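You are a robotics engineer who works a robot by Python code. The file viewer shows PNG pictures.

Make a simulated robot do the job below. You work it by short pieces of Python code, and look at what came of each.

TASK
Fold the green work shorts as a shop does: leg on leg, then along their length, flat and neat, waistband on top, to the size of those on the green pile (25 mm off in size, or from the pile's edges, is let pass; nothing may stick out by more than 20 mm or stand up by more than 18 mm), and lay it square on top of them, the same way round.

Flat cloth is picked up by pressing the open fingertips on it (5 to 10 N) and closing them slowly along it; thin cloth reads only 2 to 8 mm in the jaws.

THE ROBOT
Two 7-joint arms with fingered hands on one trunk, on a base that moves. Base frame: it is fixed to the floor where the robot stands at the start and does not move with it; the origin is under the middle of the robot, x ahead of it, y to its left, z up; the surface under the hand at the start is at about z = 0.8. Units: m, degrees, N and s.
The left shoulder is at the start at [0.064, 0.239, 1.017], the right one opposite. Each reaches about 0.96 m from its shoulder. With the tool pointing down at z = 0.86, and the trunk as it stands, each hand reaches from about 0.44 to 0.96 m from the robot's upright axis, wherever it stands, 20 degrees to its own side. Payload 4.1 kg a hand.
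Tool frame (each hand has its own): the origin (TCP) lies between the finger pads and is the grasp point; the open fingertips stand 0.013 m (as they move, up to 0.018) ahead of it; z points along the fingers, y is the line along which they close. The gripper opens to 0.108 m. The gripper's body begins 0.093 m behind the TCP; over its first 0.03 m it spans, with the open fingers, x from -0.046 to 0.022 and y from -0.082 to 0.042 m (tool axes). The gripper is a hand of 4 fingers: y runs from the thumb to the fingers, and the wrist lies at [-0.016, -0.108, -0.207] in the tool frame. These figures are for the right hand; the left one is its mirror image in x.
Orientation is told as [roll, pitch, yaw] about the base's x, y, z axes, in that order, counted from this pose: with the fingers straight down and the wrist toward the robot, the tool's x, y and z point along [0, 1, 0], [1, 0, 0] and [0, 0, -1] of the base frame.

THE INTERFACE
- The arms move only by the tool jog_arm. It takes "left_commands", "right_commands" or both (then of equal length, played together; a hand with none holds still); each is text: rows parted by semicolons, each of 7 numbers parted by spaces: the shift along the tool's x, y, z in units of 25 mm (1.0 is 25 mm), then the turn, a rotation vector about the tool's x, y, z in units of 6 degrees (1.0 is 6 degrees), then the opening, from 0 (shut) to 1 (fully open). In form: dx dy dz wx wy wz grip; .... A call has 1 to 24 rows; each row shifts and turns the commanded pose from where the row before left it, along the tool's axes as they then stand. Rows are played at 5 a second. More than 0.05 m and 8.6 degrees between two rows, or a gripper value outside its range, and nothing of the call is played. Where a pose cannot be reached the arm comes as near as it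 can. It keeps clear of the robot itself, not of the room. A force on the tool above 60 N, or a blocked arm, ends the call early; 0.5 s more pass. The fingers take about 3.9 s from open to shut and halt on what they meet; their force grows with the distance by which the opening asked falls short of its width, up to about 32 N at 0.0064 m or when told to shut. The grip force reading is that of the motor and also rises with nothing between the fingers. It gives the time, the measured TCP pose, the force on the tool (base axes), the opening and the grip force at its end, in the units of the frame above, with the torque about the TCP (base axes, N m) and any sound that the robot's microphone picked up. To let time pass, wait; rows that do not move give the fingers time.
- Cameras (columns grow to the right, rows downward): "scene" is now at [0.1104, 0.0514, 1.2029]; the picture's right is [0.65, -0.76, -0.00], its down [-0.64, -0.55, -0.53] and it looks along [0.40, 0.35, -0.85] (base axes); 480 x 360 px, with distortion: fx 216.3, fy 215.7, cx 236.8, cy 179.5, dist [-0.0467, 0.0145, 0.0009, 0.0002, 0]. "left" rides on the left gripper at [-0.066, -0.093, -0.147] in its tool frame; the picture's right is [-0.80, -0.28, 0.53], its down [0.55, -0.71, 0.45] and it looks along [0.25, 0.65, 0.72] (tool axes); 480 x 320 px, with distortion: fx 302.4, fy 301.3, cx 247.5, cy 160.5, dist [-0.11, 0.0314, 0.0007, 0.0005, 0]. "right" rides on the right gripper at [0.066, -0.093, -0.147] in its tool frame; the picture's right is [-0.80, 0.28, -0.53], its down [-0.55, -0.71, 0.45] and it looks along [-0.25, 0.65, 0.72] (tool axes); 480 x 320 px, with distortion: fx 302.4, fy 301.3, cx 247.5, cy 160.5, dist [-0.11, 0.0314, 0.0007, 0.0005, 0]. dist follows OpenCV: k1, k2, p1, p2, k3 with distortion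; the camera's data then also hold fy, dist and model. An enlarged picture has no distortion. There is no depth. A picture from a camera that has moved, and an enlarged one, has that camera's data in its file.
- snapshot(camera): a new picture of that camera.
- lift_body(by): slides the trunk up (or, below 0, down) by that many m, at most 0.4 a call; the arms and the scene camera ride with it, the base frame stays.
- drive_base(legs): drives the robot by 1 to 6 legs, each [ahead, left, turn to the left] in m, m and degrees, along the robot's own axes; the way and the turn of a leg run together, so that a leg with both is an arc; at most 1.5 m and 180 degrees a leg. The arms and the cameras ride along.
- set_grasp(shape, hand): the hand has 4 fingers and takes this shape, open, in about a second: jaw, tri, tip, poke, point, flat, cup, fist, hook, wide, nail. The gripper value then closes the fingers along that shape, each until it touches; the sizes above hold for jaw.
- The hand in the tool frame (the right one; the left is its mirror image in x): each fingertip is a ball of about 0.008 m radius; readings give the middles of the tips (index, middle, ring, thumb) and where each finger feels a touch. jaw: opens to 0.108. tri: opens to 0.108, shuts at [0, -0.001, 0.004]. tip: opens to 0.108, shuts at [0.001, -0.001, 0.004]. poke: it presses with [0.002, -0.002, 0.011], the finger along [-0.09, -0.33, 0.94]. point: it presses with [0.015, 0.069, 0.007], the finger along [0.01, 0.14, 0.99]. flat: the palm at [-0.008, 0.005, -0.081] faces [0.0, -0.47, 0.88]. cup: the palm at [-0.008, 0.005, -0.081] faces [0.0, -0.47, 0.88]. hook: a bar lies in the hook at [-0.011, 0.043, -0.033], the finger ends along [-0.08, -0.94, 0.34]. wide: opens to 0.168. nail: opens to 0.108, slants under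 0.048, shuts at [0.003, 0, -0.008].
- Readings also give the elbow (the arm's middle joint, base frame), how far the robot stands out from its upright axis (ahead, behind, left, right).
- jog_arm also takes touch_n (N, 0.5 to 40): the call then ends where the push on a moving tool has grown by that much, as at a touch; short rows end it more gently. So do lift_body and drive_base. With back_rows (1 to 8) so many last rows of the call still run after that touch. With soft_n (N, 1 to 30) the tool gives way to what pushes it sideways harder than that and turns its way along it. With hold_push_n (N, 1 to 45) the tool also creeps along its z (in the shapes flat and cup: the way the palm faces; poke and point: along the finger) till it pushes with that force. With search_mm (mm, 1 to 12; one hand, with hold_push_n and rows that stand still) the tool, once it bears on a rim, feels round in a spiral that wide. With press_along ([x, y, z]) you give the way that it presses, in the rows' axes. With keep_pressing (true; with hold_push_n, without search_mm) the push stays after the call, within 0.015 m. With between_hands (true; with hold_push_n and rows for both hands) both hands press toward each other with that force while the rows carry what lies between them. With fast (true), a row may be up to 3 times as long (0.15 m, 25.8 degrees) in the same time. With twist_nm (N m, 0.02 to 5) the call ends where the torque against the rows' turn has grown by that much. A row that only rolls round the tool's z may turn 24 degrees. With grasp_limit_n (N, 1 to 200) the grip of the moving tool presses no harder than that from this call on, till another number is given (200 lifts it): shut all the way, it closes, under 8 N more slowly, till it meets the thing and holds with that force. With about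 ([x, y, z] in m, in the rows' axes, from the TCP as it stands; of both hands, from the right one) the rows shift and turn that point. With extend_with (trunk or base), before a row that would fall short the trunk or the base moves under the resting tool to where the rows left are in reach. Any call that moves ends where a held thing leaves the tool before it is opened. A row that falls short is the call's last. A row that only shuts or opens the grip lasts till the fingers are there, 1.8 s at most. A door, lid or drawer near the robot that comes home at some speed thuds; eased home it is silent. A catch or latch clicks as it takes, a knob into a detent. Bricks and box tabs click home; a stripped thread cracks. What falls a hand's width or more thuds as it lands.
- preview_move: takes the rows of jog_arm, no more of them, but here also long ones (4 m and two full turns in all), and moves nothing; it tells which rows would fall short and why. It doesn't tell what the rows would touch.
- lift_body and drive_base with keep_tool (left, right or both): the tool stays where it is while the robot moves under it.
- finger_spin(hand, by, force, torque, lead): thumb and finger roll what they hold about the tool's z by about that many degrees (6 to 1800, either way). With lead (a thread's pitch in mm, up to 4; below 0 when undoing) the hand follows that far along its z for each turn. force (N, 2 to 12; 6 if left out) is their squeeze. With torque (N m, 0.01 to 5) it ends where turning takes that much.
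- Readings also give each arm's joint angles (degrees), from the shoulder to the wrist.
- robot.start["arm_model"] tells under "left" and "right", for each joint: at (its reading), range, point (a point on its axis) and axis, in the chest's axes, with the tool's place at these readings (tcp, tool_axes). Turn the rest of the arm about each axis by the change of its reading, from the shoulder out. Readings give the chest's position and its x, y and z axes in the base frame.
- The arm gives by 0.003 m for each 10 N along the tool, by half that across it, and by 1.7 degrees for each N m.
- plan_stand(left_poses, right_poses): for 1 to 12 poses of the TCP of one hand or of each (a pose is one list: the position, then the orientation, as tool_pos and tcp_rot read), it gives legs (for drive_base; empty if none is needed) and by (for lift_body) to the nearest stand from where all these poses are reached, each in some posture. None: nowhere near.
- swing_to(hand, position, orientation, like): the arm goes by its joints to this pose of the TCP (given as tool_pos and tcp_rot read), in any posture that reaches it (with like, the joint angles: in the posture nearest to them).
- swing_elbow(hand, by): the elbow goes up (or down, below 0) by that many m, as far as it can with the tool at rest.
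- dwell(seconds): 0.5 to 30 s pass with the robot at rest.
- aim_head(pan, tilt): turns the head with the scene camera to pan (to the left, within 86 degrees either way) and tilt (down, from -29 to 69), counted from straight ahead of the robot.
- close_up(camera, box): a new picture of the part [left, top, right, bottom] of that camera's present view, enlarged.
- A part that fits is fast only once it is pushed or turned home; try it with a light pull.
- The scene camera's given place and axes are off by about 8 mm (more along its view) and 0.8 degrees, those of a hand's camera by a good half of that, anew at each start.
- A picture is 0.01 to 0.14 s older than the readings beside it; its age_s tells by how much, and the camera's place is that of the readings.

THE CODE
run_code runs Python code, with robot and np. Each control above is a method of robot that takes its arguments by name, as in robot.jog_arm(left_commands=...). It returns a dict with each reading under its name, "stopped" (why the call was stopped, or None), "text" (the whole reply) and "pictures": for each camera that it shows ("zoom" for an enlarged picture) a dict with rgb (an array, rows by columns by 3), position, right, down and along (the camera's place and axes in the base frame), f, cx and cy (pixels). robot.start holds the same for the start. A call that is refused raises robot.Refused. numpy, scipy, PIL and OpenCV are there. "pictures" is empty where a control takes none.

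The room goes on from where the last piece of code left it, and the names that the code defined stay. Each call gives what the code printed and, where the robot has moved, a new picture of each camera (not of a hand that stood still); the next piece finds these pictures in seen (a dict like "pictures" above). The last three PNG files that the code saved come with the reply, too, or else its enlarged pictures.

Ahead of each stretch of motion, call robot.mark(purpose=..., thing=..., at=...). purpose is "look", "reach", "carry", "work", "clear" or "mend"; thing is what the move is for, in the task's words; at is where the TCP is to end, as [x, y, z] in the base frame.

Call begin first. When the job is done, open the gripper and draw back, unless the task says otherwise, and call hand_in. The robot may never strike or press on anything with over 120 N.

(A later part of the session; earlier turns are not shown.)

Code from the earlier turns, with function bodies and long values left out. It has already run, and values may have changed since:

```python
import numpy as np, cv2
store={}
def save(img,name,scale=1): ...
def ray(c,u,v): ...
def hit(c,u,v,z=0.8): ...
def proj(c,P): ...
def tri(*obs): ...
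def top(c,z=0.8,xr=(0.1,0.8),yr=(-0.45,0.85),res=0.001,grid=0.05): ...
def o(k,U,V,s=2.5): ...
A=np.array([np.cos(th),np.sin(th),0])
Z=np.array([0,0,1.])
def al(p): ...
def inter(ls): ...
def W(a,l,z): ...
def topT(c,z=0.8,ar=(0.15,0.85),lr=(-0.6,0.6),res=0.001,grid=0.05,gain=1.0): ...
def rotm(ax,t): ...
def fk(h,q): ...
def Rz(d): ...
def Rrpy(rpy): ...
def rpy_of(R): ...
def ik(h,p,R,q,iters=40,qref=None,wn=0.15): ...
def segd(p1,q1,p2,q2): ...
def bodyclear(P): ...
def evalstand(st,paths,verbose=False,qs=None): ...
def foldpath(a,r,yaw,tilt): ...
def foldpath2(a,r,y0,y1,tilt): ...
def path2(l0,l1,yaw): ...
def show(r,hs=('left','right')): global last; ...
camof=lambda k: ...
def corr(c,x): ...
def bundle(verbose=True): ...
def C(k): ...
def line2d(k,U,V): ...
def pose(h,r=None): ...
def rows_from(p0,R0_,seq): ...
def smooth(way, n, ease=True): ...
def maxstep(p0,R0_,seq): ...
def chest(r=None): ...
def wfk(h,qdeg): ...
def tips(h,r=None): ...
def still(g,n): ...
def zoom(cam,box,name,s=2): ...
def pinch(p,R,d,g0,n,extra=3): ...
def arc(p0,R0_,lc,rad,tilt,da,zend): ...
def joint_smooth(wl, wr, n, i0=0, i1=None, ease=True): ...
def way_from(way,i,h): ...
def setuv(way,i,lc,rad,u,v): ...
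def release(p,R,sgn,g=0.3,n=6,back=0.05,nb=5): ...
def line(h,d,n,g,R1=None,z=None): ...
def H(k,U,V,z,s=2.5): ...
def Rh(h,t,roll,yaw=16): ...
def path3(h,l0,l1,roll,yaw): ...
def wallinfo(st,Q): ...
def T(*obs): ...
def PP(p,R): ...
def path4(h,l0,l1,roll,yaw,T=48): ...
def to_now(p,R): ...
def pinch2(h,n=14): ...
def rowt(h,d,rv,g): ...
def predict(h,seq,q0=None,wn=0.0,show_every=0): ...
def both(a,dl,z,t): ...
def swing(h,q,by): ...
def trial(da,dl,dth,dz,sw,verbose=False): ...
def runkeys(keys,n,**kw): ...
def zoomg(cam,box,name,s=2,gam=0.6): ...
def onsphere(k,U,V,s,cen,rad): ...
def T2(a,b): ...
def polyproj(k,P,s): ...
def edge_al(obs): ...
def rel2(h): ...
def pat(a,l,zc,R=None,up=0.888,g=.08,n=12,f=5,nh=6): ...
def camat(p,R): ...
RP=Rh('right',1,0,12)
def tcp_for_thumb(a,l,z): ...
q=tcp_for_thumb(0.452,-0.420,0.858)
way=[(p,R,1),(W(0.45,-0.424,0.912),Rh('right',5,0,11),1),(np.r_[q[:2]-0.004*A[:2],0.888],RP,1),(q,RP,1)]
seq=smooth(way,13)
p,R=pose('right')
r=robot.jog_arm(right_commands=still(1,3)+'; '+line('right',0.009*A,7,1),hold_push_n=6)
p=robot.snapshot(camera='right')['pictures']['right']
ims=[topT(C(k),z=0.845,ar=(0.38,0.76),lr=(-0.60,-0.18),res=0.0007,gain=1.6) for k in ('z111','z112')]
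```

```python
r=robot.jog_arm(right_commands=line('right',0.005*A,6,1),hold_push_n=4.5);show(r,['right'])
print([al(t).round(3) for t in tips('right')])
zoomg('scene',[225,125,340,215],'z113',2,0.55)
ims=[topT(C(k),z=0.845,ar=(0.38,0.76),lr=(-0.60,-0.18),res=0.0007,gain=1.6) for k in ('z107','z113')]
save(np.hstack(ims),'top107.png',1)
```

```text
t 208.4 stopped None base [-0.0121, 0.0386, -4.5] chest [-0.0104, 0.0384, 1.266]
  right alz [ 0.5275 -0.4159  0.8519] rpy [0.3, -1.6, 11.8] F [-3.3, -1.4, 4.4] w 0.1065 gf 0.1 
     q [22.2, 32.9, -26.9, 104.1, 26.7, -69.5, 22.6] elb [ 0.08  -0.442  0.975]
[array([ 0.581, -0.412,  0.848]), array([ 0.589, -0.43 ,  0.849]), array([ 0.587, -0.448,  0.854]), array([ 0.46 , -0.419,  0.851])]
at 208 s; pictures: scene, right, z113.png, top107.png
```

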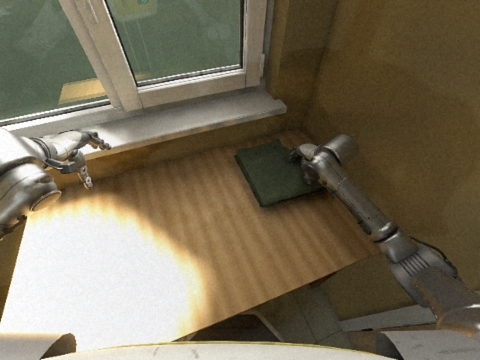

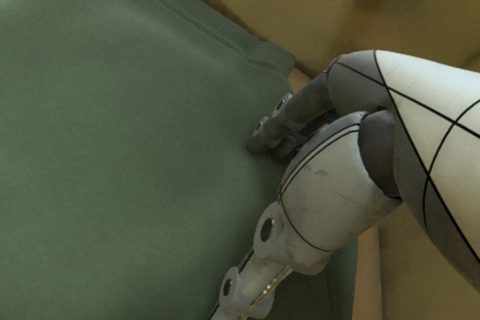

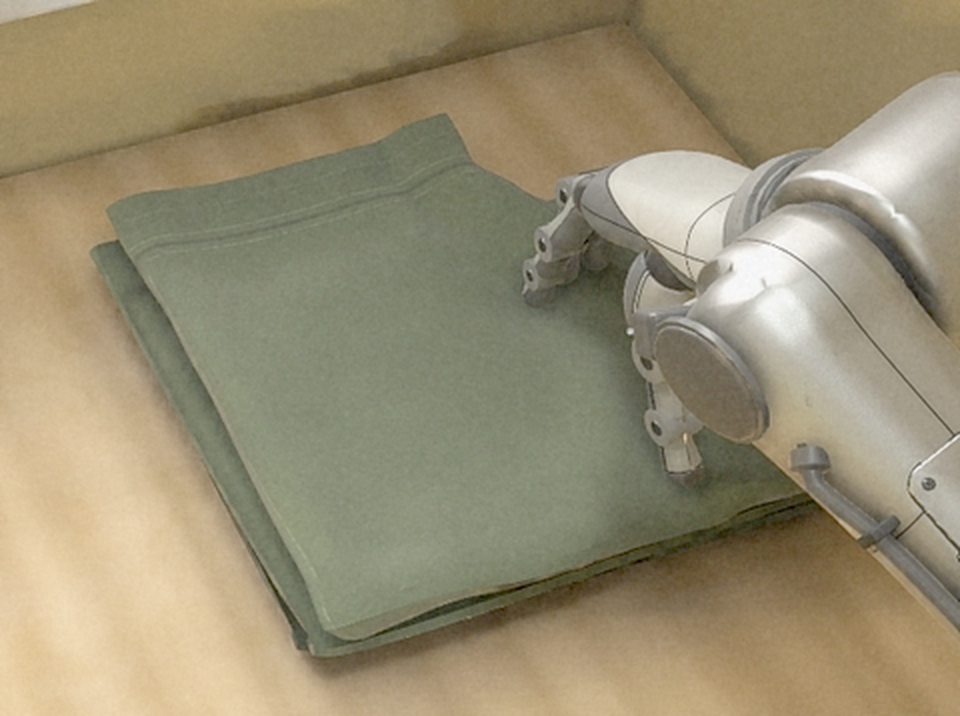

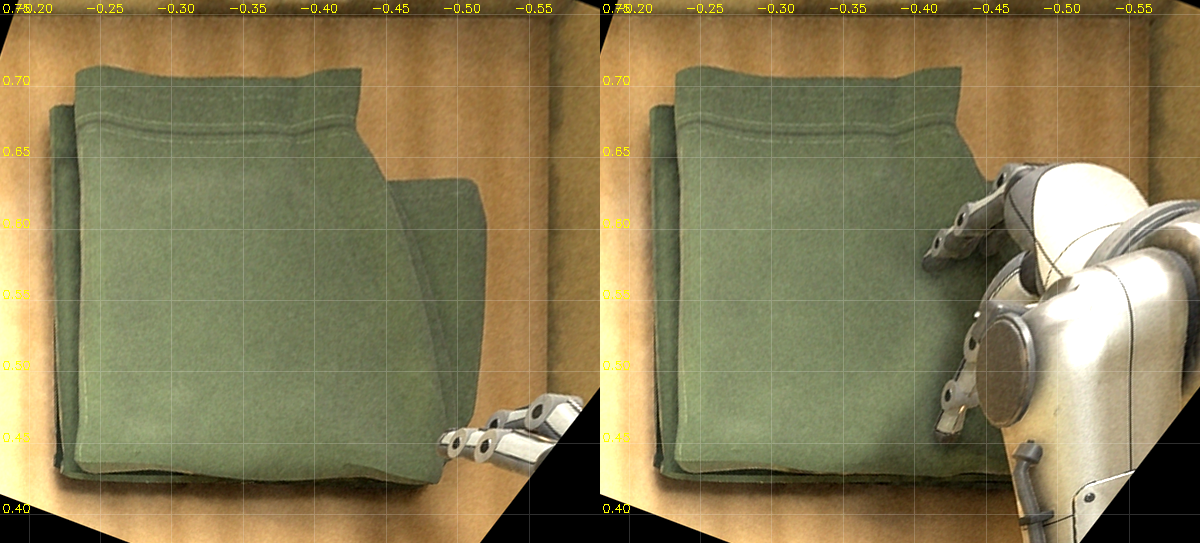

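```python
p,R=pose('right');q=tcp_for_thumb(0.452,-0.30,0.892)
robot.mark(purpose='work',thing='green work shorts: flatten the left end of the fold',at=list(map(float,tcp_for_thumb(0.452,-0.258,0.853))))
way=[(p,R,1),(p+0.02*Z,RP,1),(tcp_for_thumb(0.458,-0.385,0.890),RP,1),(tcp_for_thumb(0.452,-0.258,0.885),RP,1)]
r=robot.jog_arm(right_commands=rows_from(p,R,smooth(way,14)));show(r,['right'])
if r['stopped'] and 'held thing' in r['stopped']:
    p,R=pose('right');r=robot.jog_arm(right_commands=rows_from(p,R,smooth([(p,R,1)]+way[2:],11)));show(r,['right'])
zoomg('scene',[225,125,340,215],'z114',2,0.55)
p=robot.snapshot(camera='right')['pictures']['right'];store['r114']=p;save((255*(p['rgb']/255.)**0.6).astype(np.uint8),'r114.png',2)
ims=[topT(C(k),z=0.845,ar=(0.38,0.76),lr=(-0.60,-0.18),res=0.0007,gain=1.6) for k in ('z107','z114')]
save(np.hstack(ims),'top108.png',1)
```

```text
t 211.6 stopped None base [-0.0121, 0.0386, -4.5] chest [-0.0094, 0.039, 1.266]
  right alz [ 0.5136 -0.2554  0.8811] rpy [-0.3, -0.5, 12.1] F [0.2, -0.3, -1.6] w 0.1049 gf 0.0 
     q [23.5, 21.6, -38.3, 115.7, 11.8, -85.8, 35.5] elb [ 0.114 -0.376  0.945]
at 212 s; pictures: scene, right, z114.png, r114.png, top108.png
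```

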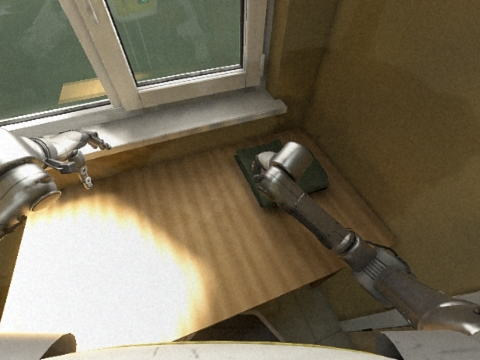

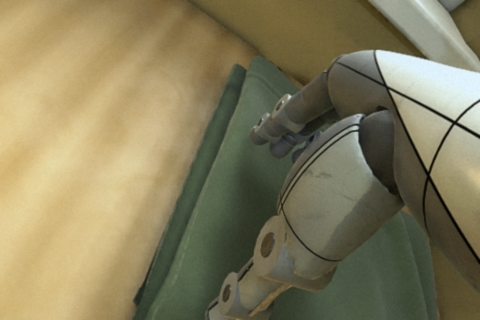

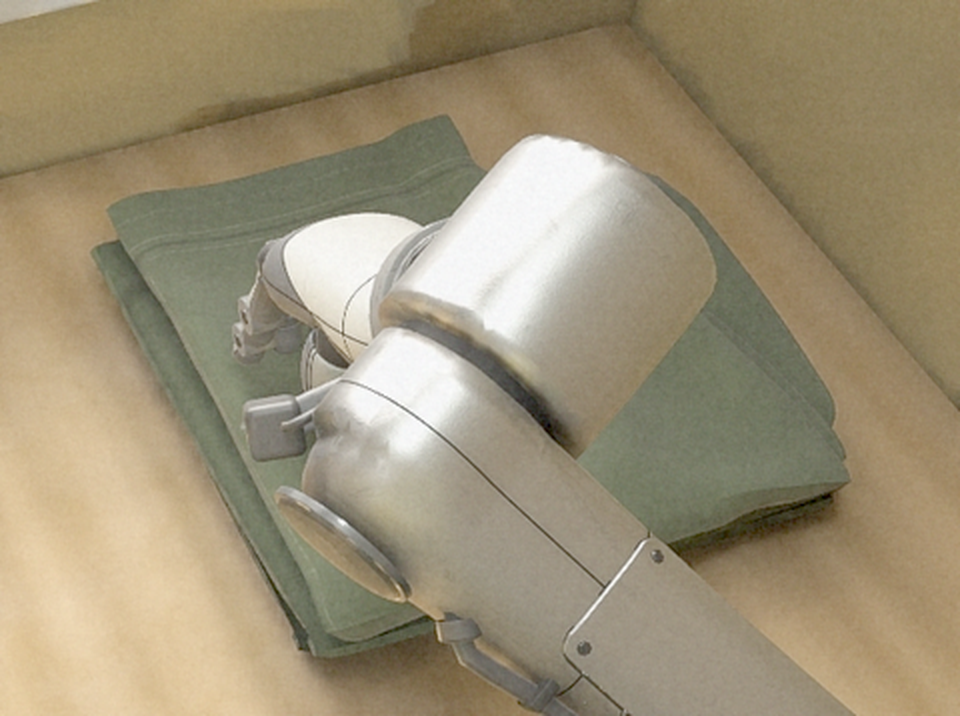

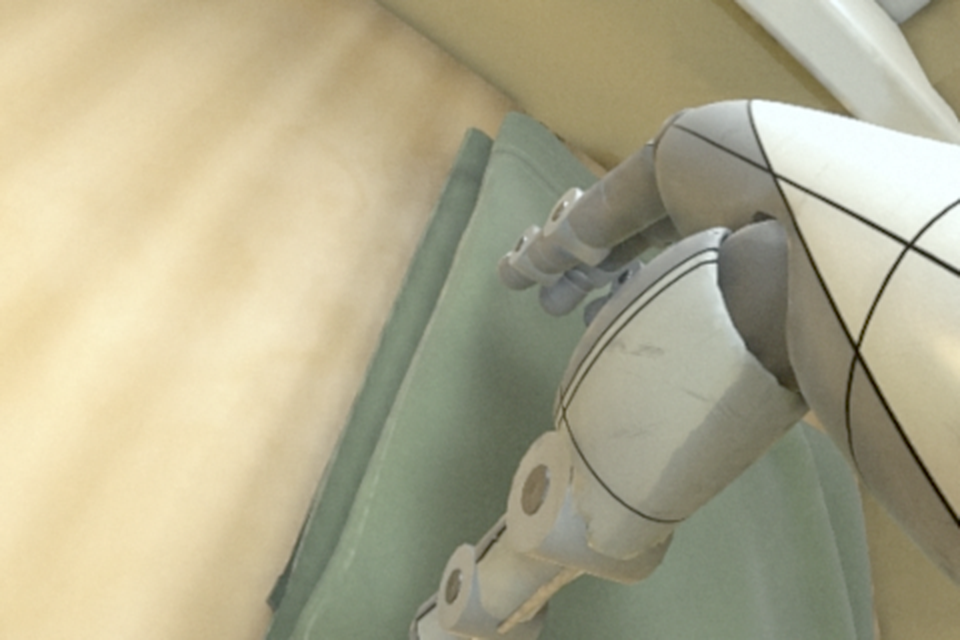

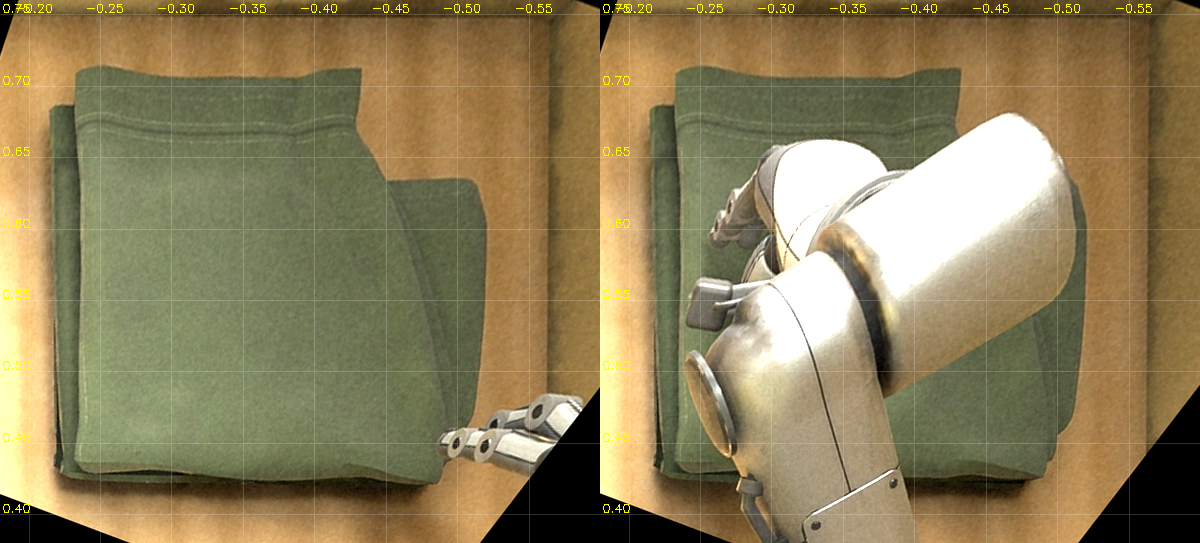

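```python
p,R=pose('right');q=tcp_for_thumb(0.458,-0.258,0.855)
r=robot.jog_arm(right_commands=rows_from(p,R,smooth([(p,R,1),(q,RP,1)],6)));show(r,['right'])
r=robot.jog_arm(right_commands=still(1,6)+'; '+line('right',-0.010*A,8,1),hold_push_n=4.5);show(r,['right'])
print([al(t).round(3) for t in tips('right')])
zoomg('scene',[225,125,340,215],'z115',2,0.55)
p=robot.snapshot(camera='right')['pictures']['right'];store['r115']=p;save((255*(p['rgb']/255.)**0.6).astype(np.uint8),'r115.png',2)
ims=[topT(C(k),z=0.845,ar=(0.38,0.76),lr=(-0.60,-0.18),res=0.0007,gain=1.6) for k in ('z114','z115')]
save(np.hstack(ims),'top109.png',1)
```

```text
t 213.0 stopped None base [-0.0121, 0.0386, -4.5] chest [-0.0095, 0.0389, 1.266]
  right alz [ 0.5183 -0.255   0.8557] rpy [0.0, -1.0, 12.2] F [-1.0, 0.7, 0.6] w 0.1049 gf 0.1 
     q [22.0, 21.2, -39.1, 112.4, 10.3, -81.1, 35.1] elb [ 0.106 -0.372  0.939]
t 216.2 stopped None base [-0.012, 0.0386, -4.5] chest [-0.0097, 0.0394, 1.266]
  right alz [ 0.5102 -0.2551  0.8521] rpy [0.0, -1.1, 12.2] F [5.1, 1.5, 5.1] w 0.101 gf 0.1 
     q [20.7, 21.6, -39.3, 113.4, 9.7, -80.7, 35.1] elb [ 0.096 -0.372  0.936]
[array([ 0.573, -0.251,  0.849]), array([ 0.572, -0.27 ,  0.849]), array([ 0.57 , -0.287,  0.853]), array([ 0.454, -0.258,  0.85 ])]
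at 217 s; pictures: scene, right, z115.png, r115.png, top109.png
```

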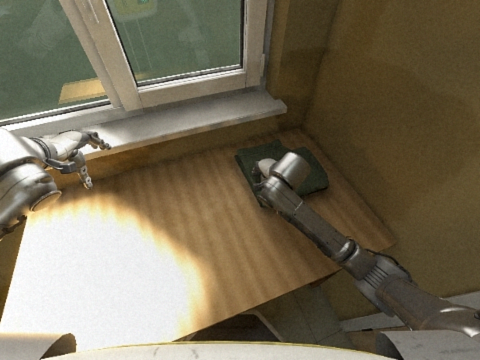

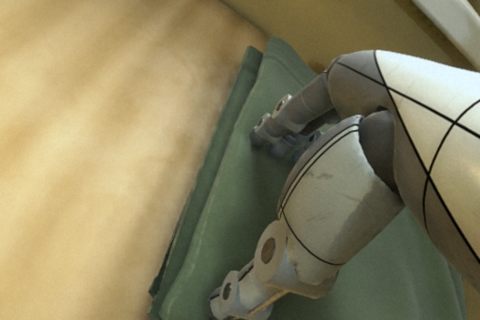

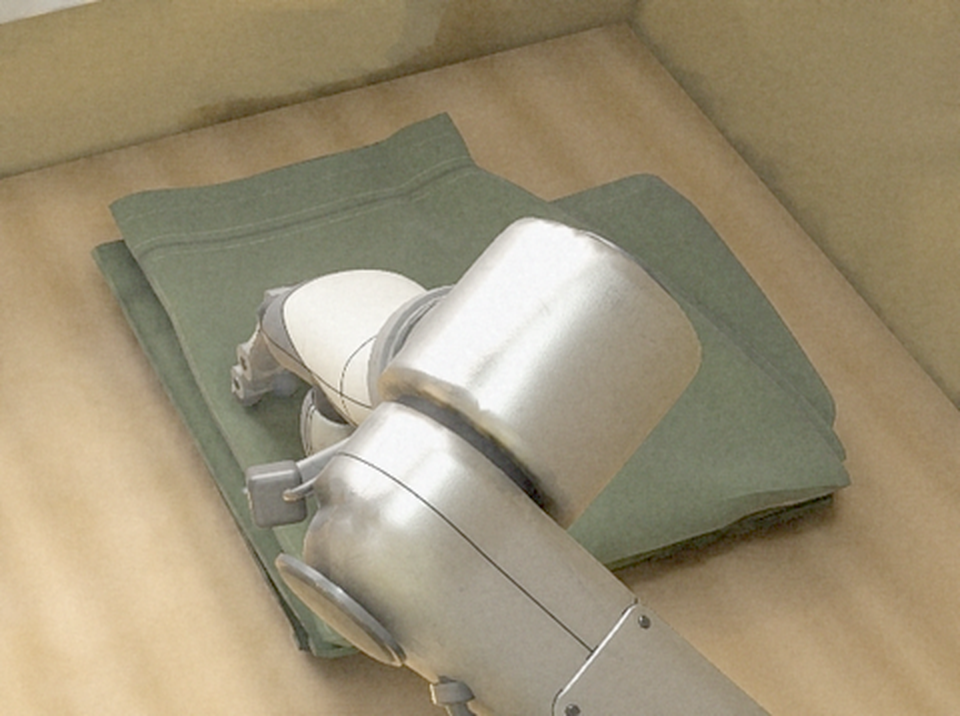

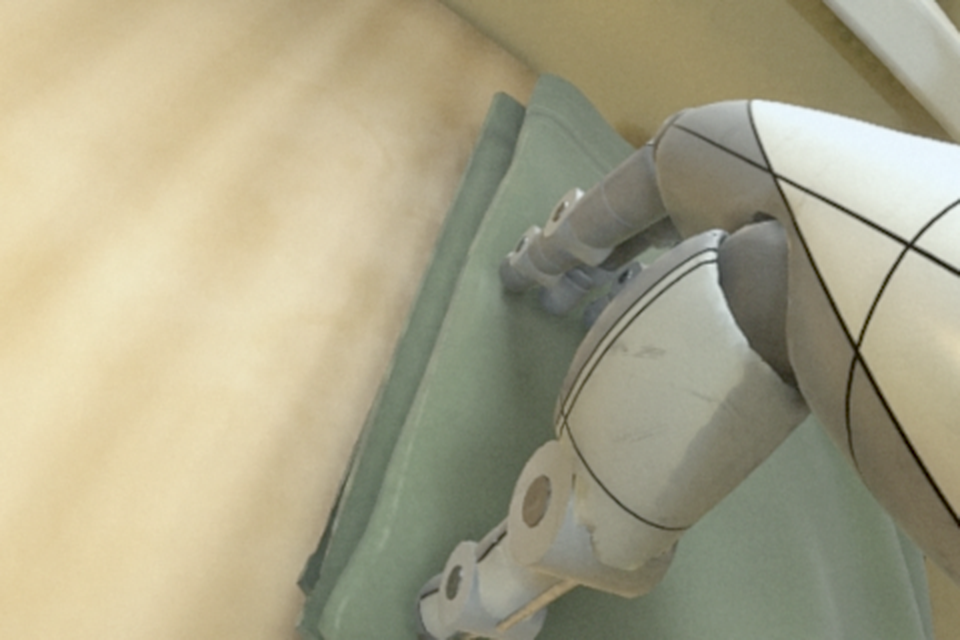

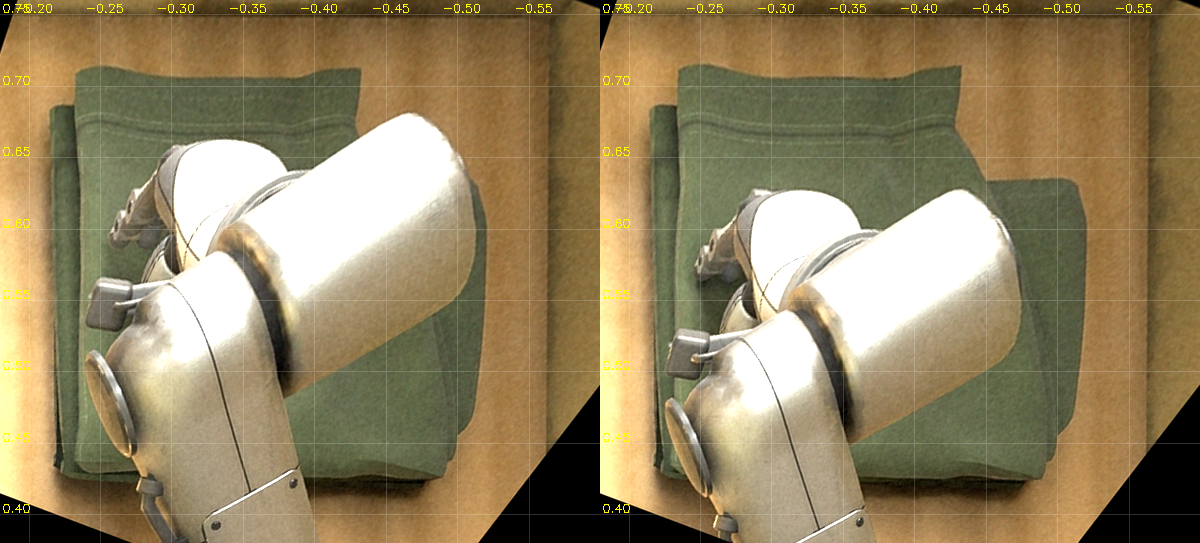

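```python
print('before',T(('z114',108,208,2),('r114',510,113,2)),'pile',T(('z114',92,250,2),('r114',469,128,2)))
print('after',T(('z115',111,205,2),('r115',544,74,2)),'pile',T(('z115',93,250,2),('r115',496,92,2)))
zoomg('right',[230,20,330,100],'r116',2,0.55)
zoomg('scene',[228,128,298,173],'z116',2,0.5)
```

```text
before (array([ 0.7057, -0.2331,  0.8489]), array([0.0002, 0.0002])) pile (array([ 0.6932, -0.2194,  0.8349]), array([0., 0.]))
after (array([ 0.7065, -0.2344,  0.8499]), array([0., 0.])) pile (array([ 0.6955, -0.2199,  0.8322]), array([0.0006, 0.0006]))
at 219 s; pictures: r116.png, z116.png
```

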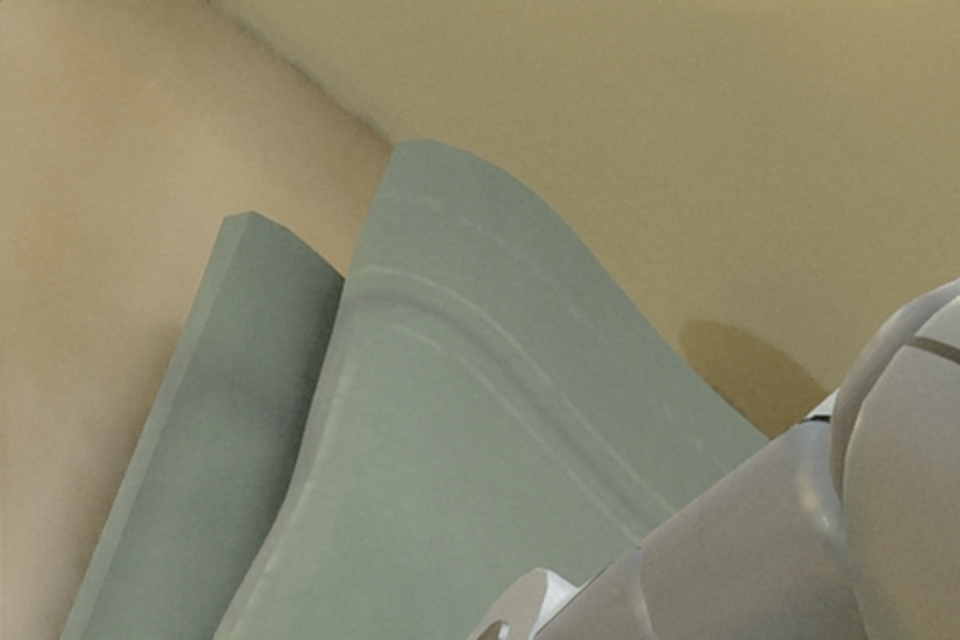

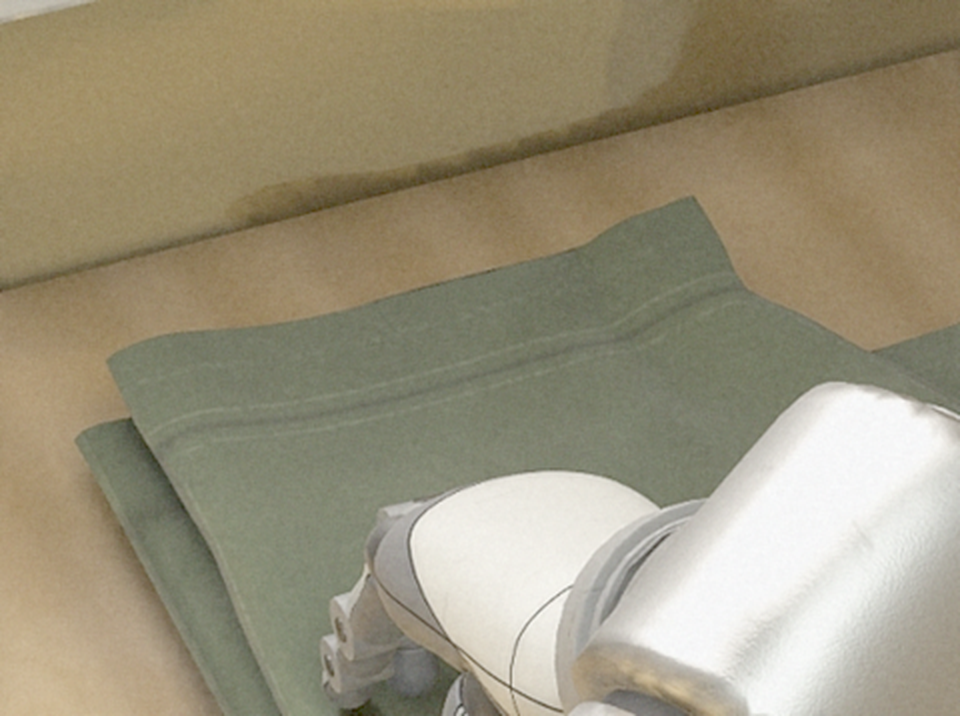

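```python
r=robot.jog_arm(right_commands=line('right',-0.007*A,6,1),hold_push_n=4.5);show(r,['right'])
print([al(t).round(3) for t in tips('right')])
zoomg('right',[230,20,330,100],'r117',2,0.55)
zoomg('scene',[228,128,298,173],'z117',2,0.5)
```

```text
t 222.7 stopped None base [-0.012, 0.0386, -4.5] chest [-0.0096, 0.0393, 1.266]
  right alz [ 0.5033 -0.2552  0.8518] rpy [0.0, -1.3, 12.2] F [4.2, 1.7, 3.5] w 0.0991 gf 0.1 
     q [19.8, 21.9, -39.3, 114.6, 9.2, -80.9, 35.2] elb [ 0.09  -0.372  0.934]
[array([ 0.564, -0.25 ,  0.85 ]), array([ 0.566, -0.27 ,  0.849]), array([ 0.563, -0.287,  0.853]), array([ 0.449, -0.259,  0.849])]
at 223 s; pictures: scene, right, r117.png, z117.png
```

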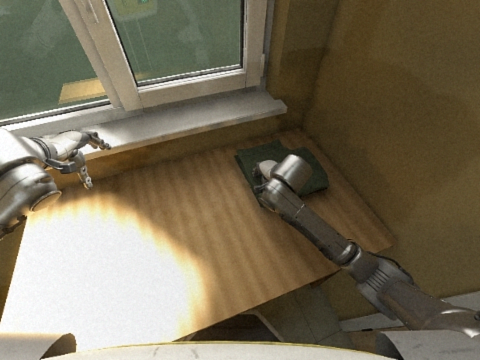

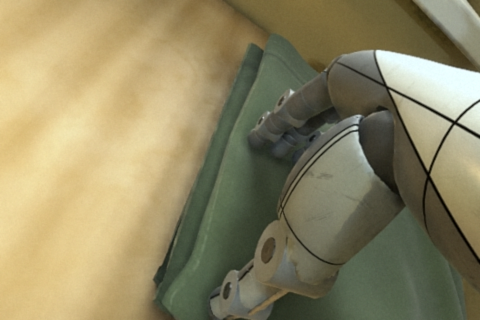

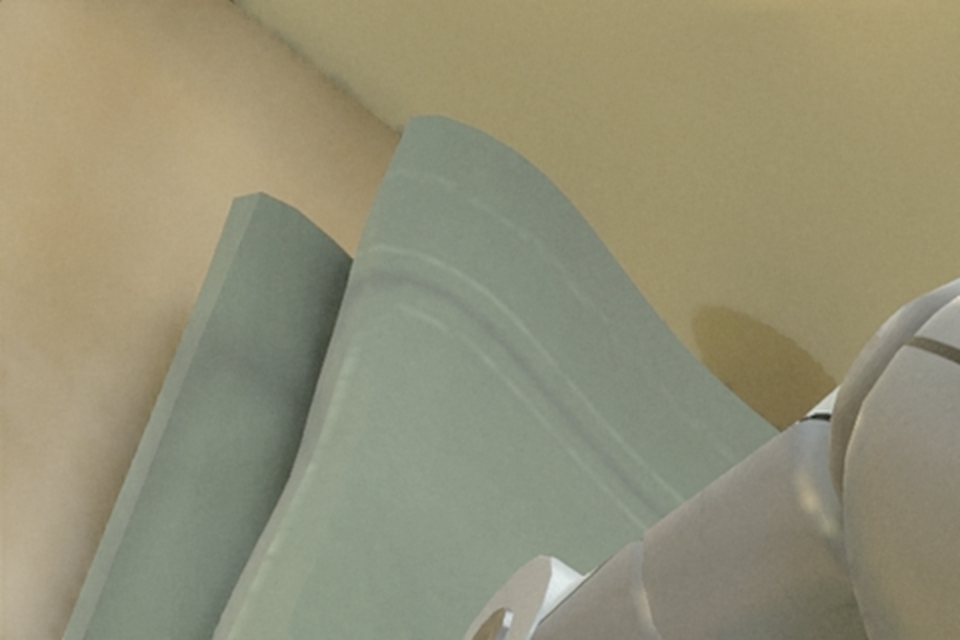

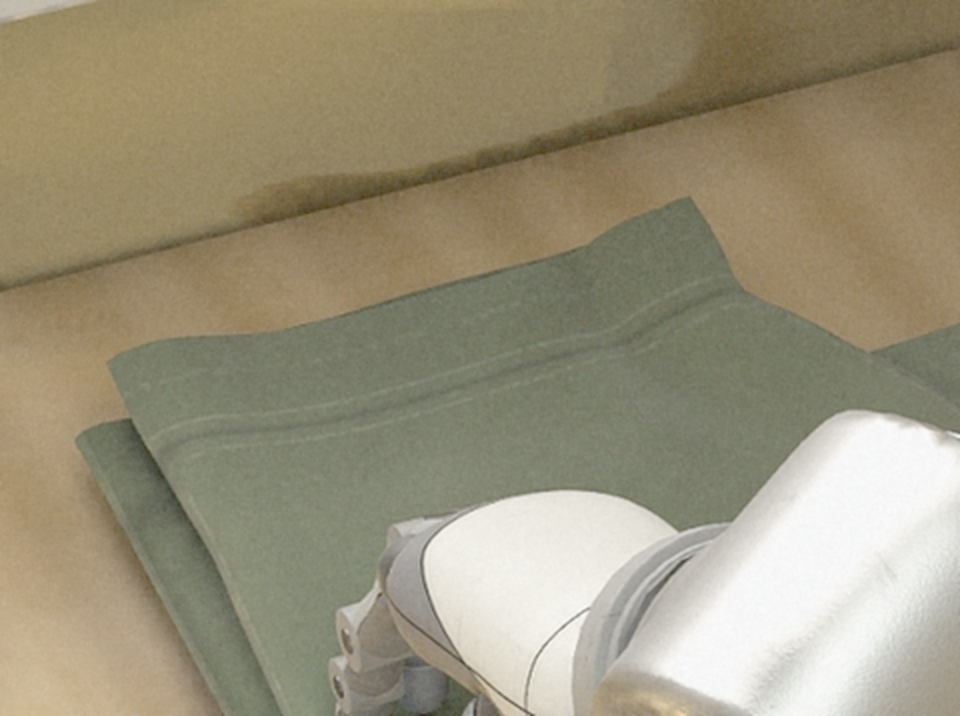

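```python
p,R=pose('right');q=W(0.335,-0.42,0.92);RR=Rh('right',15,0,10)
robot.mark(purpose='clear',thing='green work shorts on the pile',at=list(map(float,q)))
way=[(p,R,1),(p+0.028*Z,R,1),(W(0.45,-0.30,0.912),Rh('right',7,0,11),1),(q,RR,1)]
seq=smooth(way,16);predict('right',seq,show_every=4)
r=robot.jog_arm(right_commands=rows_from(p,R,seq));show(r,['right'])
if r['stopped'] and 'held thing' in r['stopped']:
    p,R=pose('right');r=robot.jog_arm(right_commands=rows_from(p,R,smooth([(p,R,1)]+way[2:],13)));show(r,['right'])
zoomg('scene',[225,125,340,215],'z118',2,0.55)
p=robot.snapshot(camera='right')['pictures']['right'];store['r118']=p;save((255*(p['rgb']/255.)**0.6).astype(np.uint8),'r118.png',2)
ims=[topT(C(k),z=z,ar=(0.38,0.76),lr=(-0.60,-0.18),res=0.0007,gain=1.6) for k,z in (('z118',0.845),('r118',0.845))]
save(np.hstack(ims),'top110.png',1)
```

```text
right [ 0.493 -0.263  0.895] [ 21.  23. -37. 121.  11. -86.  35.] 0.000 elb [ 0.09 -0.38  0.94] fore [ 0.35 -0.22  1.07] cap [ 0.39 -0.32  1.12]
right [ 0.429 -0.32   0.915] [ 10.  32. -30. 133.  12. -80.  34.] 0.000 elb [ 0.01 -0.42  0.94] fore [ 0.27 -0.27  1.08] cap [ 0.31 -0.37  1.12]
right [ 0.372 -0.378  0.919] [ -2.  40. -21. 138.  17. -70.  30.] 0.000 elb [-0.09 -0.44  0.97] fore [ 0.2  -0.32  1.07] cap [ 0.23 -0.43  1.12]
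right [ 0.335 -0.42   0.92 ] [-11.  45. -13. 139.  22. -60.  27.] 0.000 elb [-0.15 -0.45  0.99] fore [ 0.16 -0.36  1.07] cap [ 0.19 -0.48  1.11]
t 226.8 stopped None base [-0.012, 0.0386, -4.5] chest [-0.0108, 0.0377, 1.266]
  right alz [ 0.3329 -0.4207  0.9171] rpy [1.9, -14.5, 9.9] F [-1.3, 2.1, -0.3] w 0.1069 gf 0.0 
     q [-11.5, 44.7, -11.8, 138.9, 22.7, -59.8, 26.2] elb [-0.152 -0.441  0.99 ]
at 227 s; pictures: scene, right, z118.png, r118.png, top110.png
```

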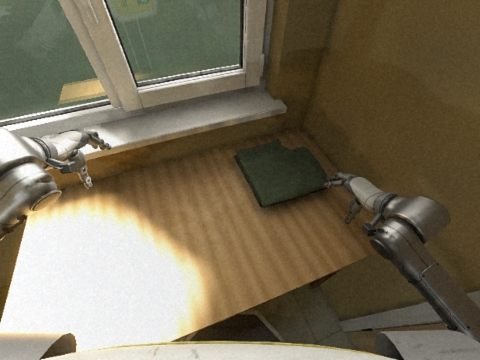

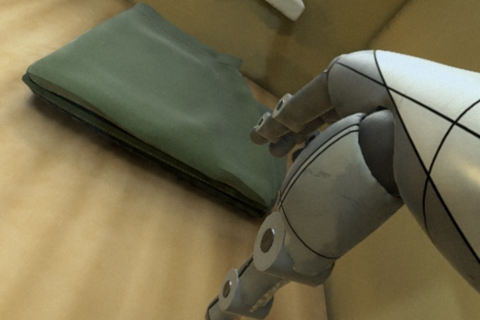

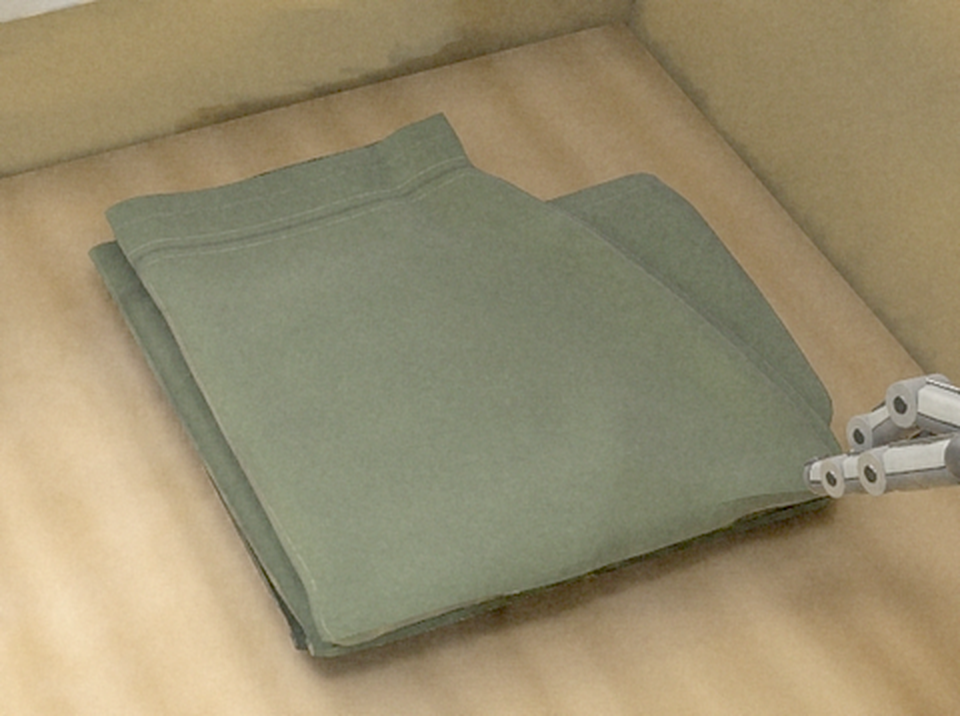

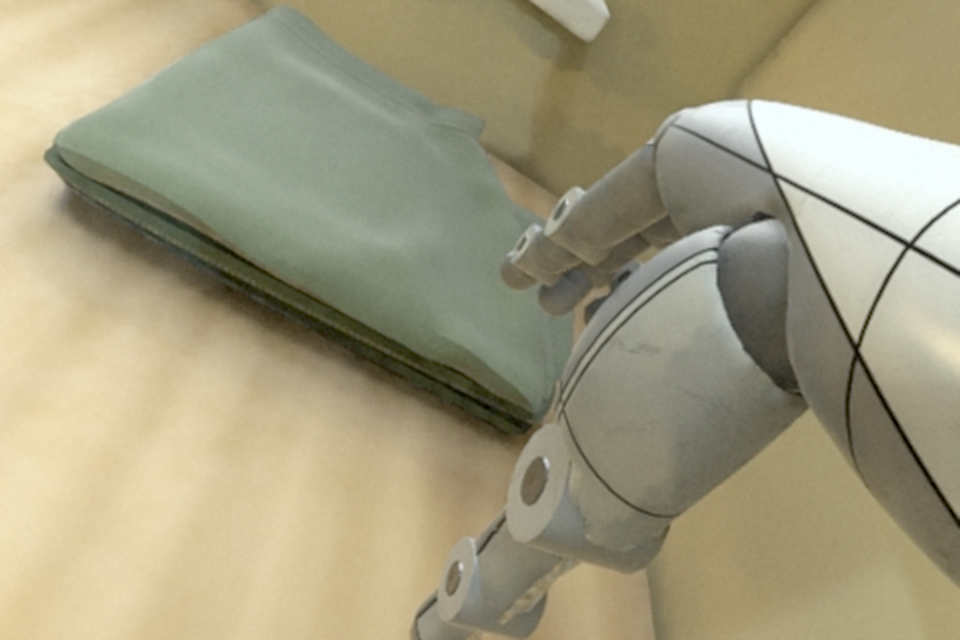

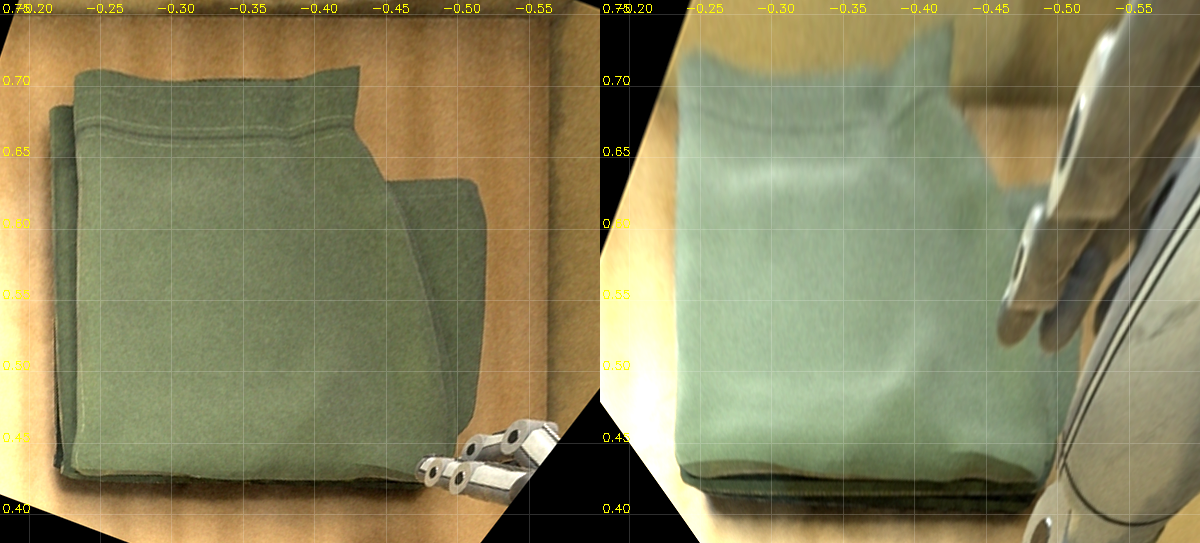

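```python
zoomg('right',[150,120,300,240],'r119',2,0.5)
zoomg('right',[10,40,160,160],'r120',2,0.5)
zoomg('right',[110,0,260,110],'r121',2,0.5)
```

```text
at 227 s; pictures: r119.png, r120.png, r121.png
```

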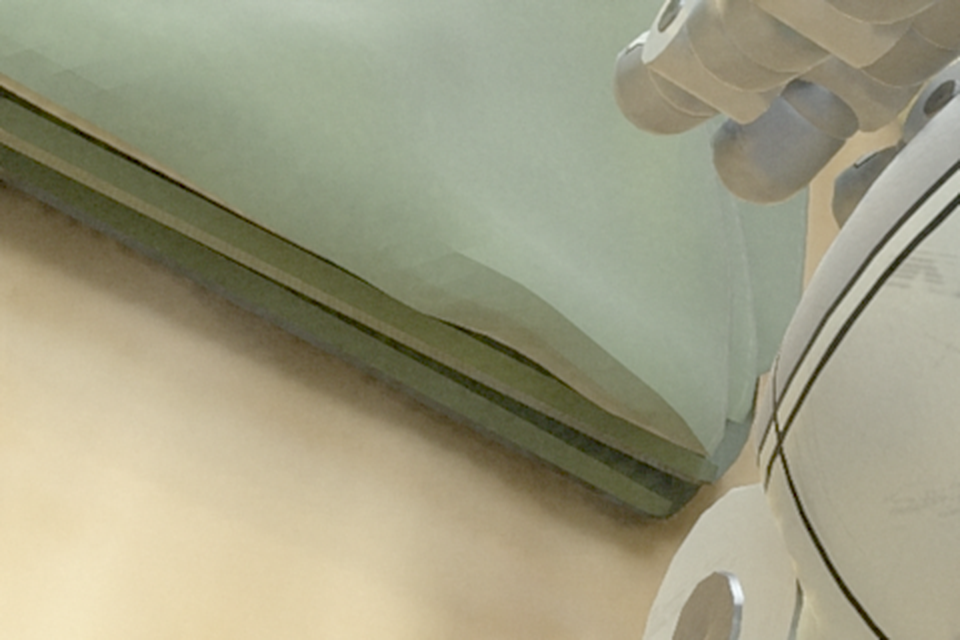

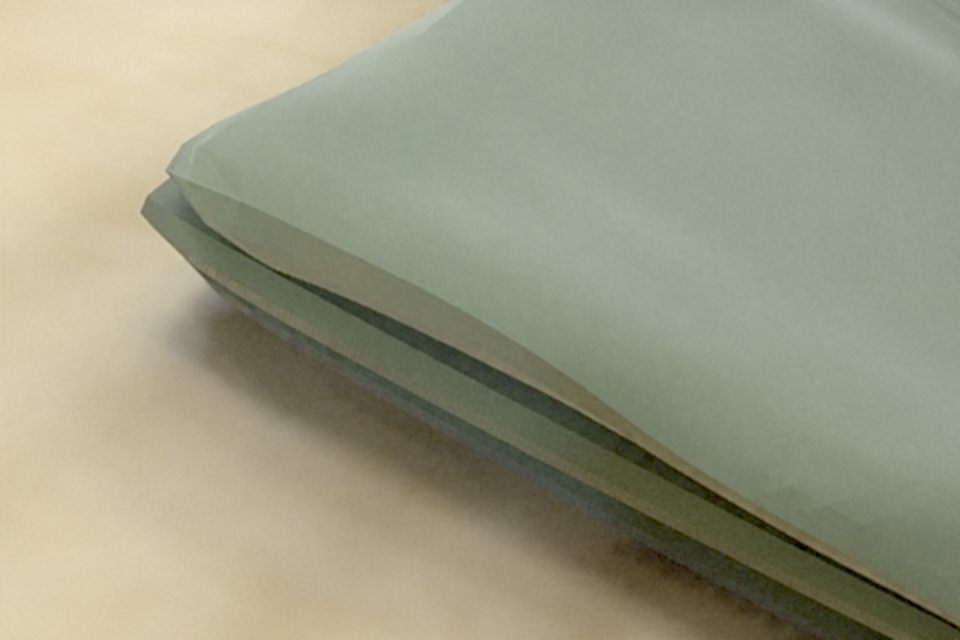

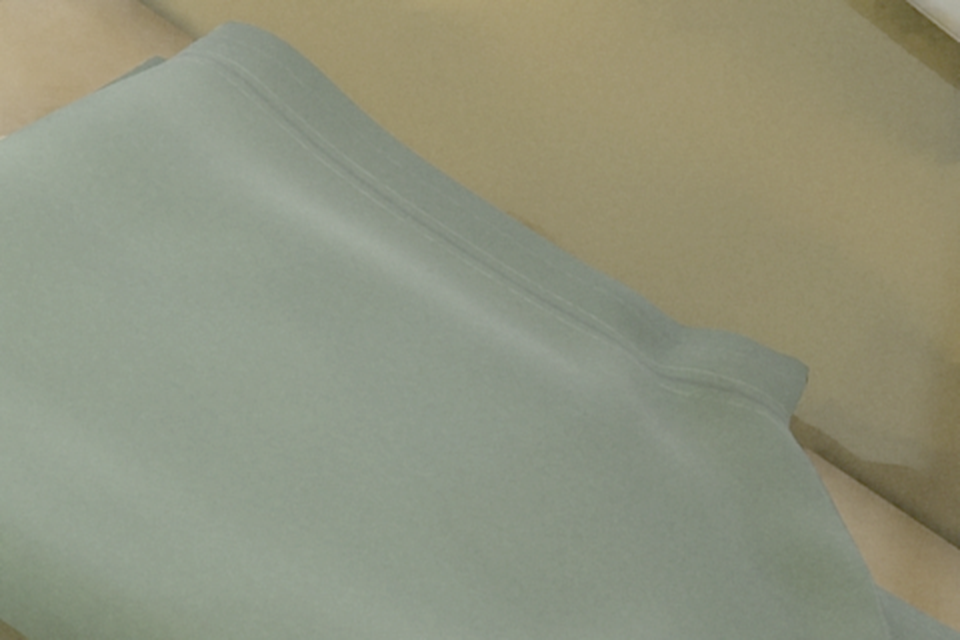

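```python
zoomg('scene',[280,165,340,210],'z119',2,0.5)
zoomg('scene',[245,175,305,220],'z120',2,0.5)
zoomg('scene',[228,128,298,173],'z121',2,0.5)
```

```text
at 227 s; pictures: z119.png, z120.png, z121.png
```

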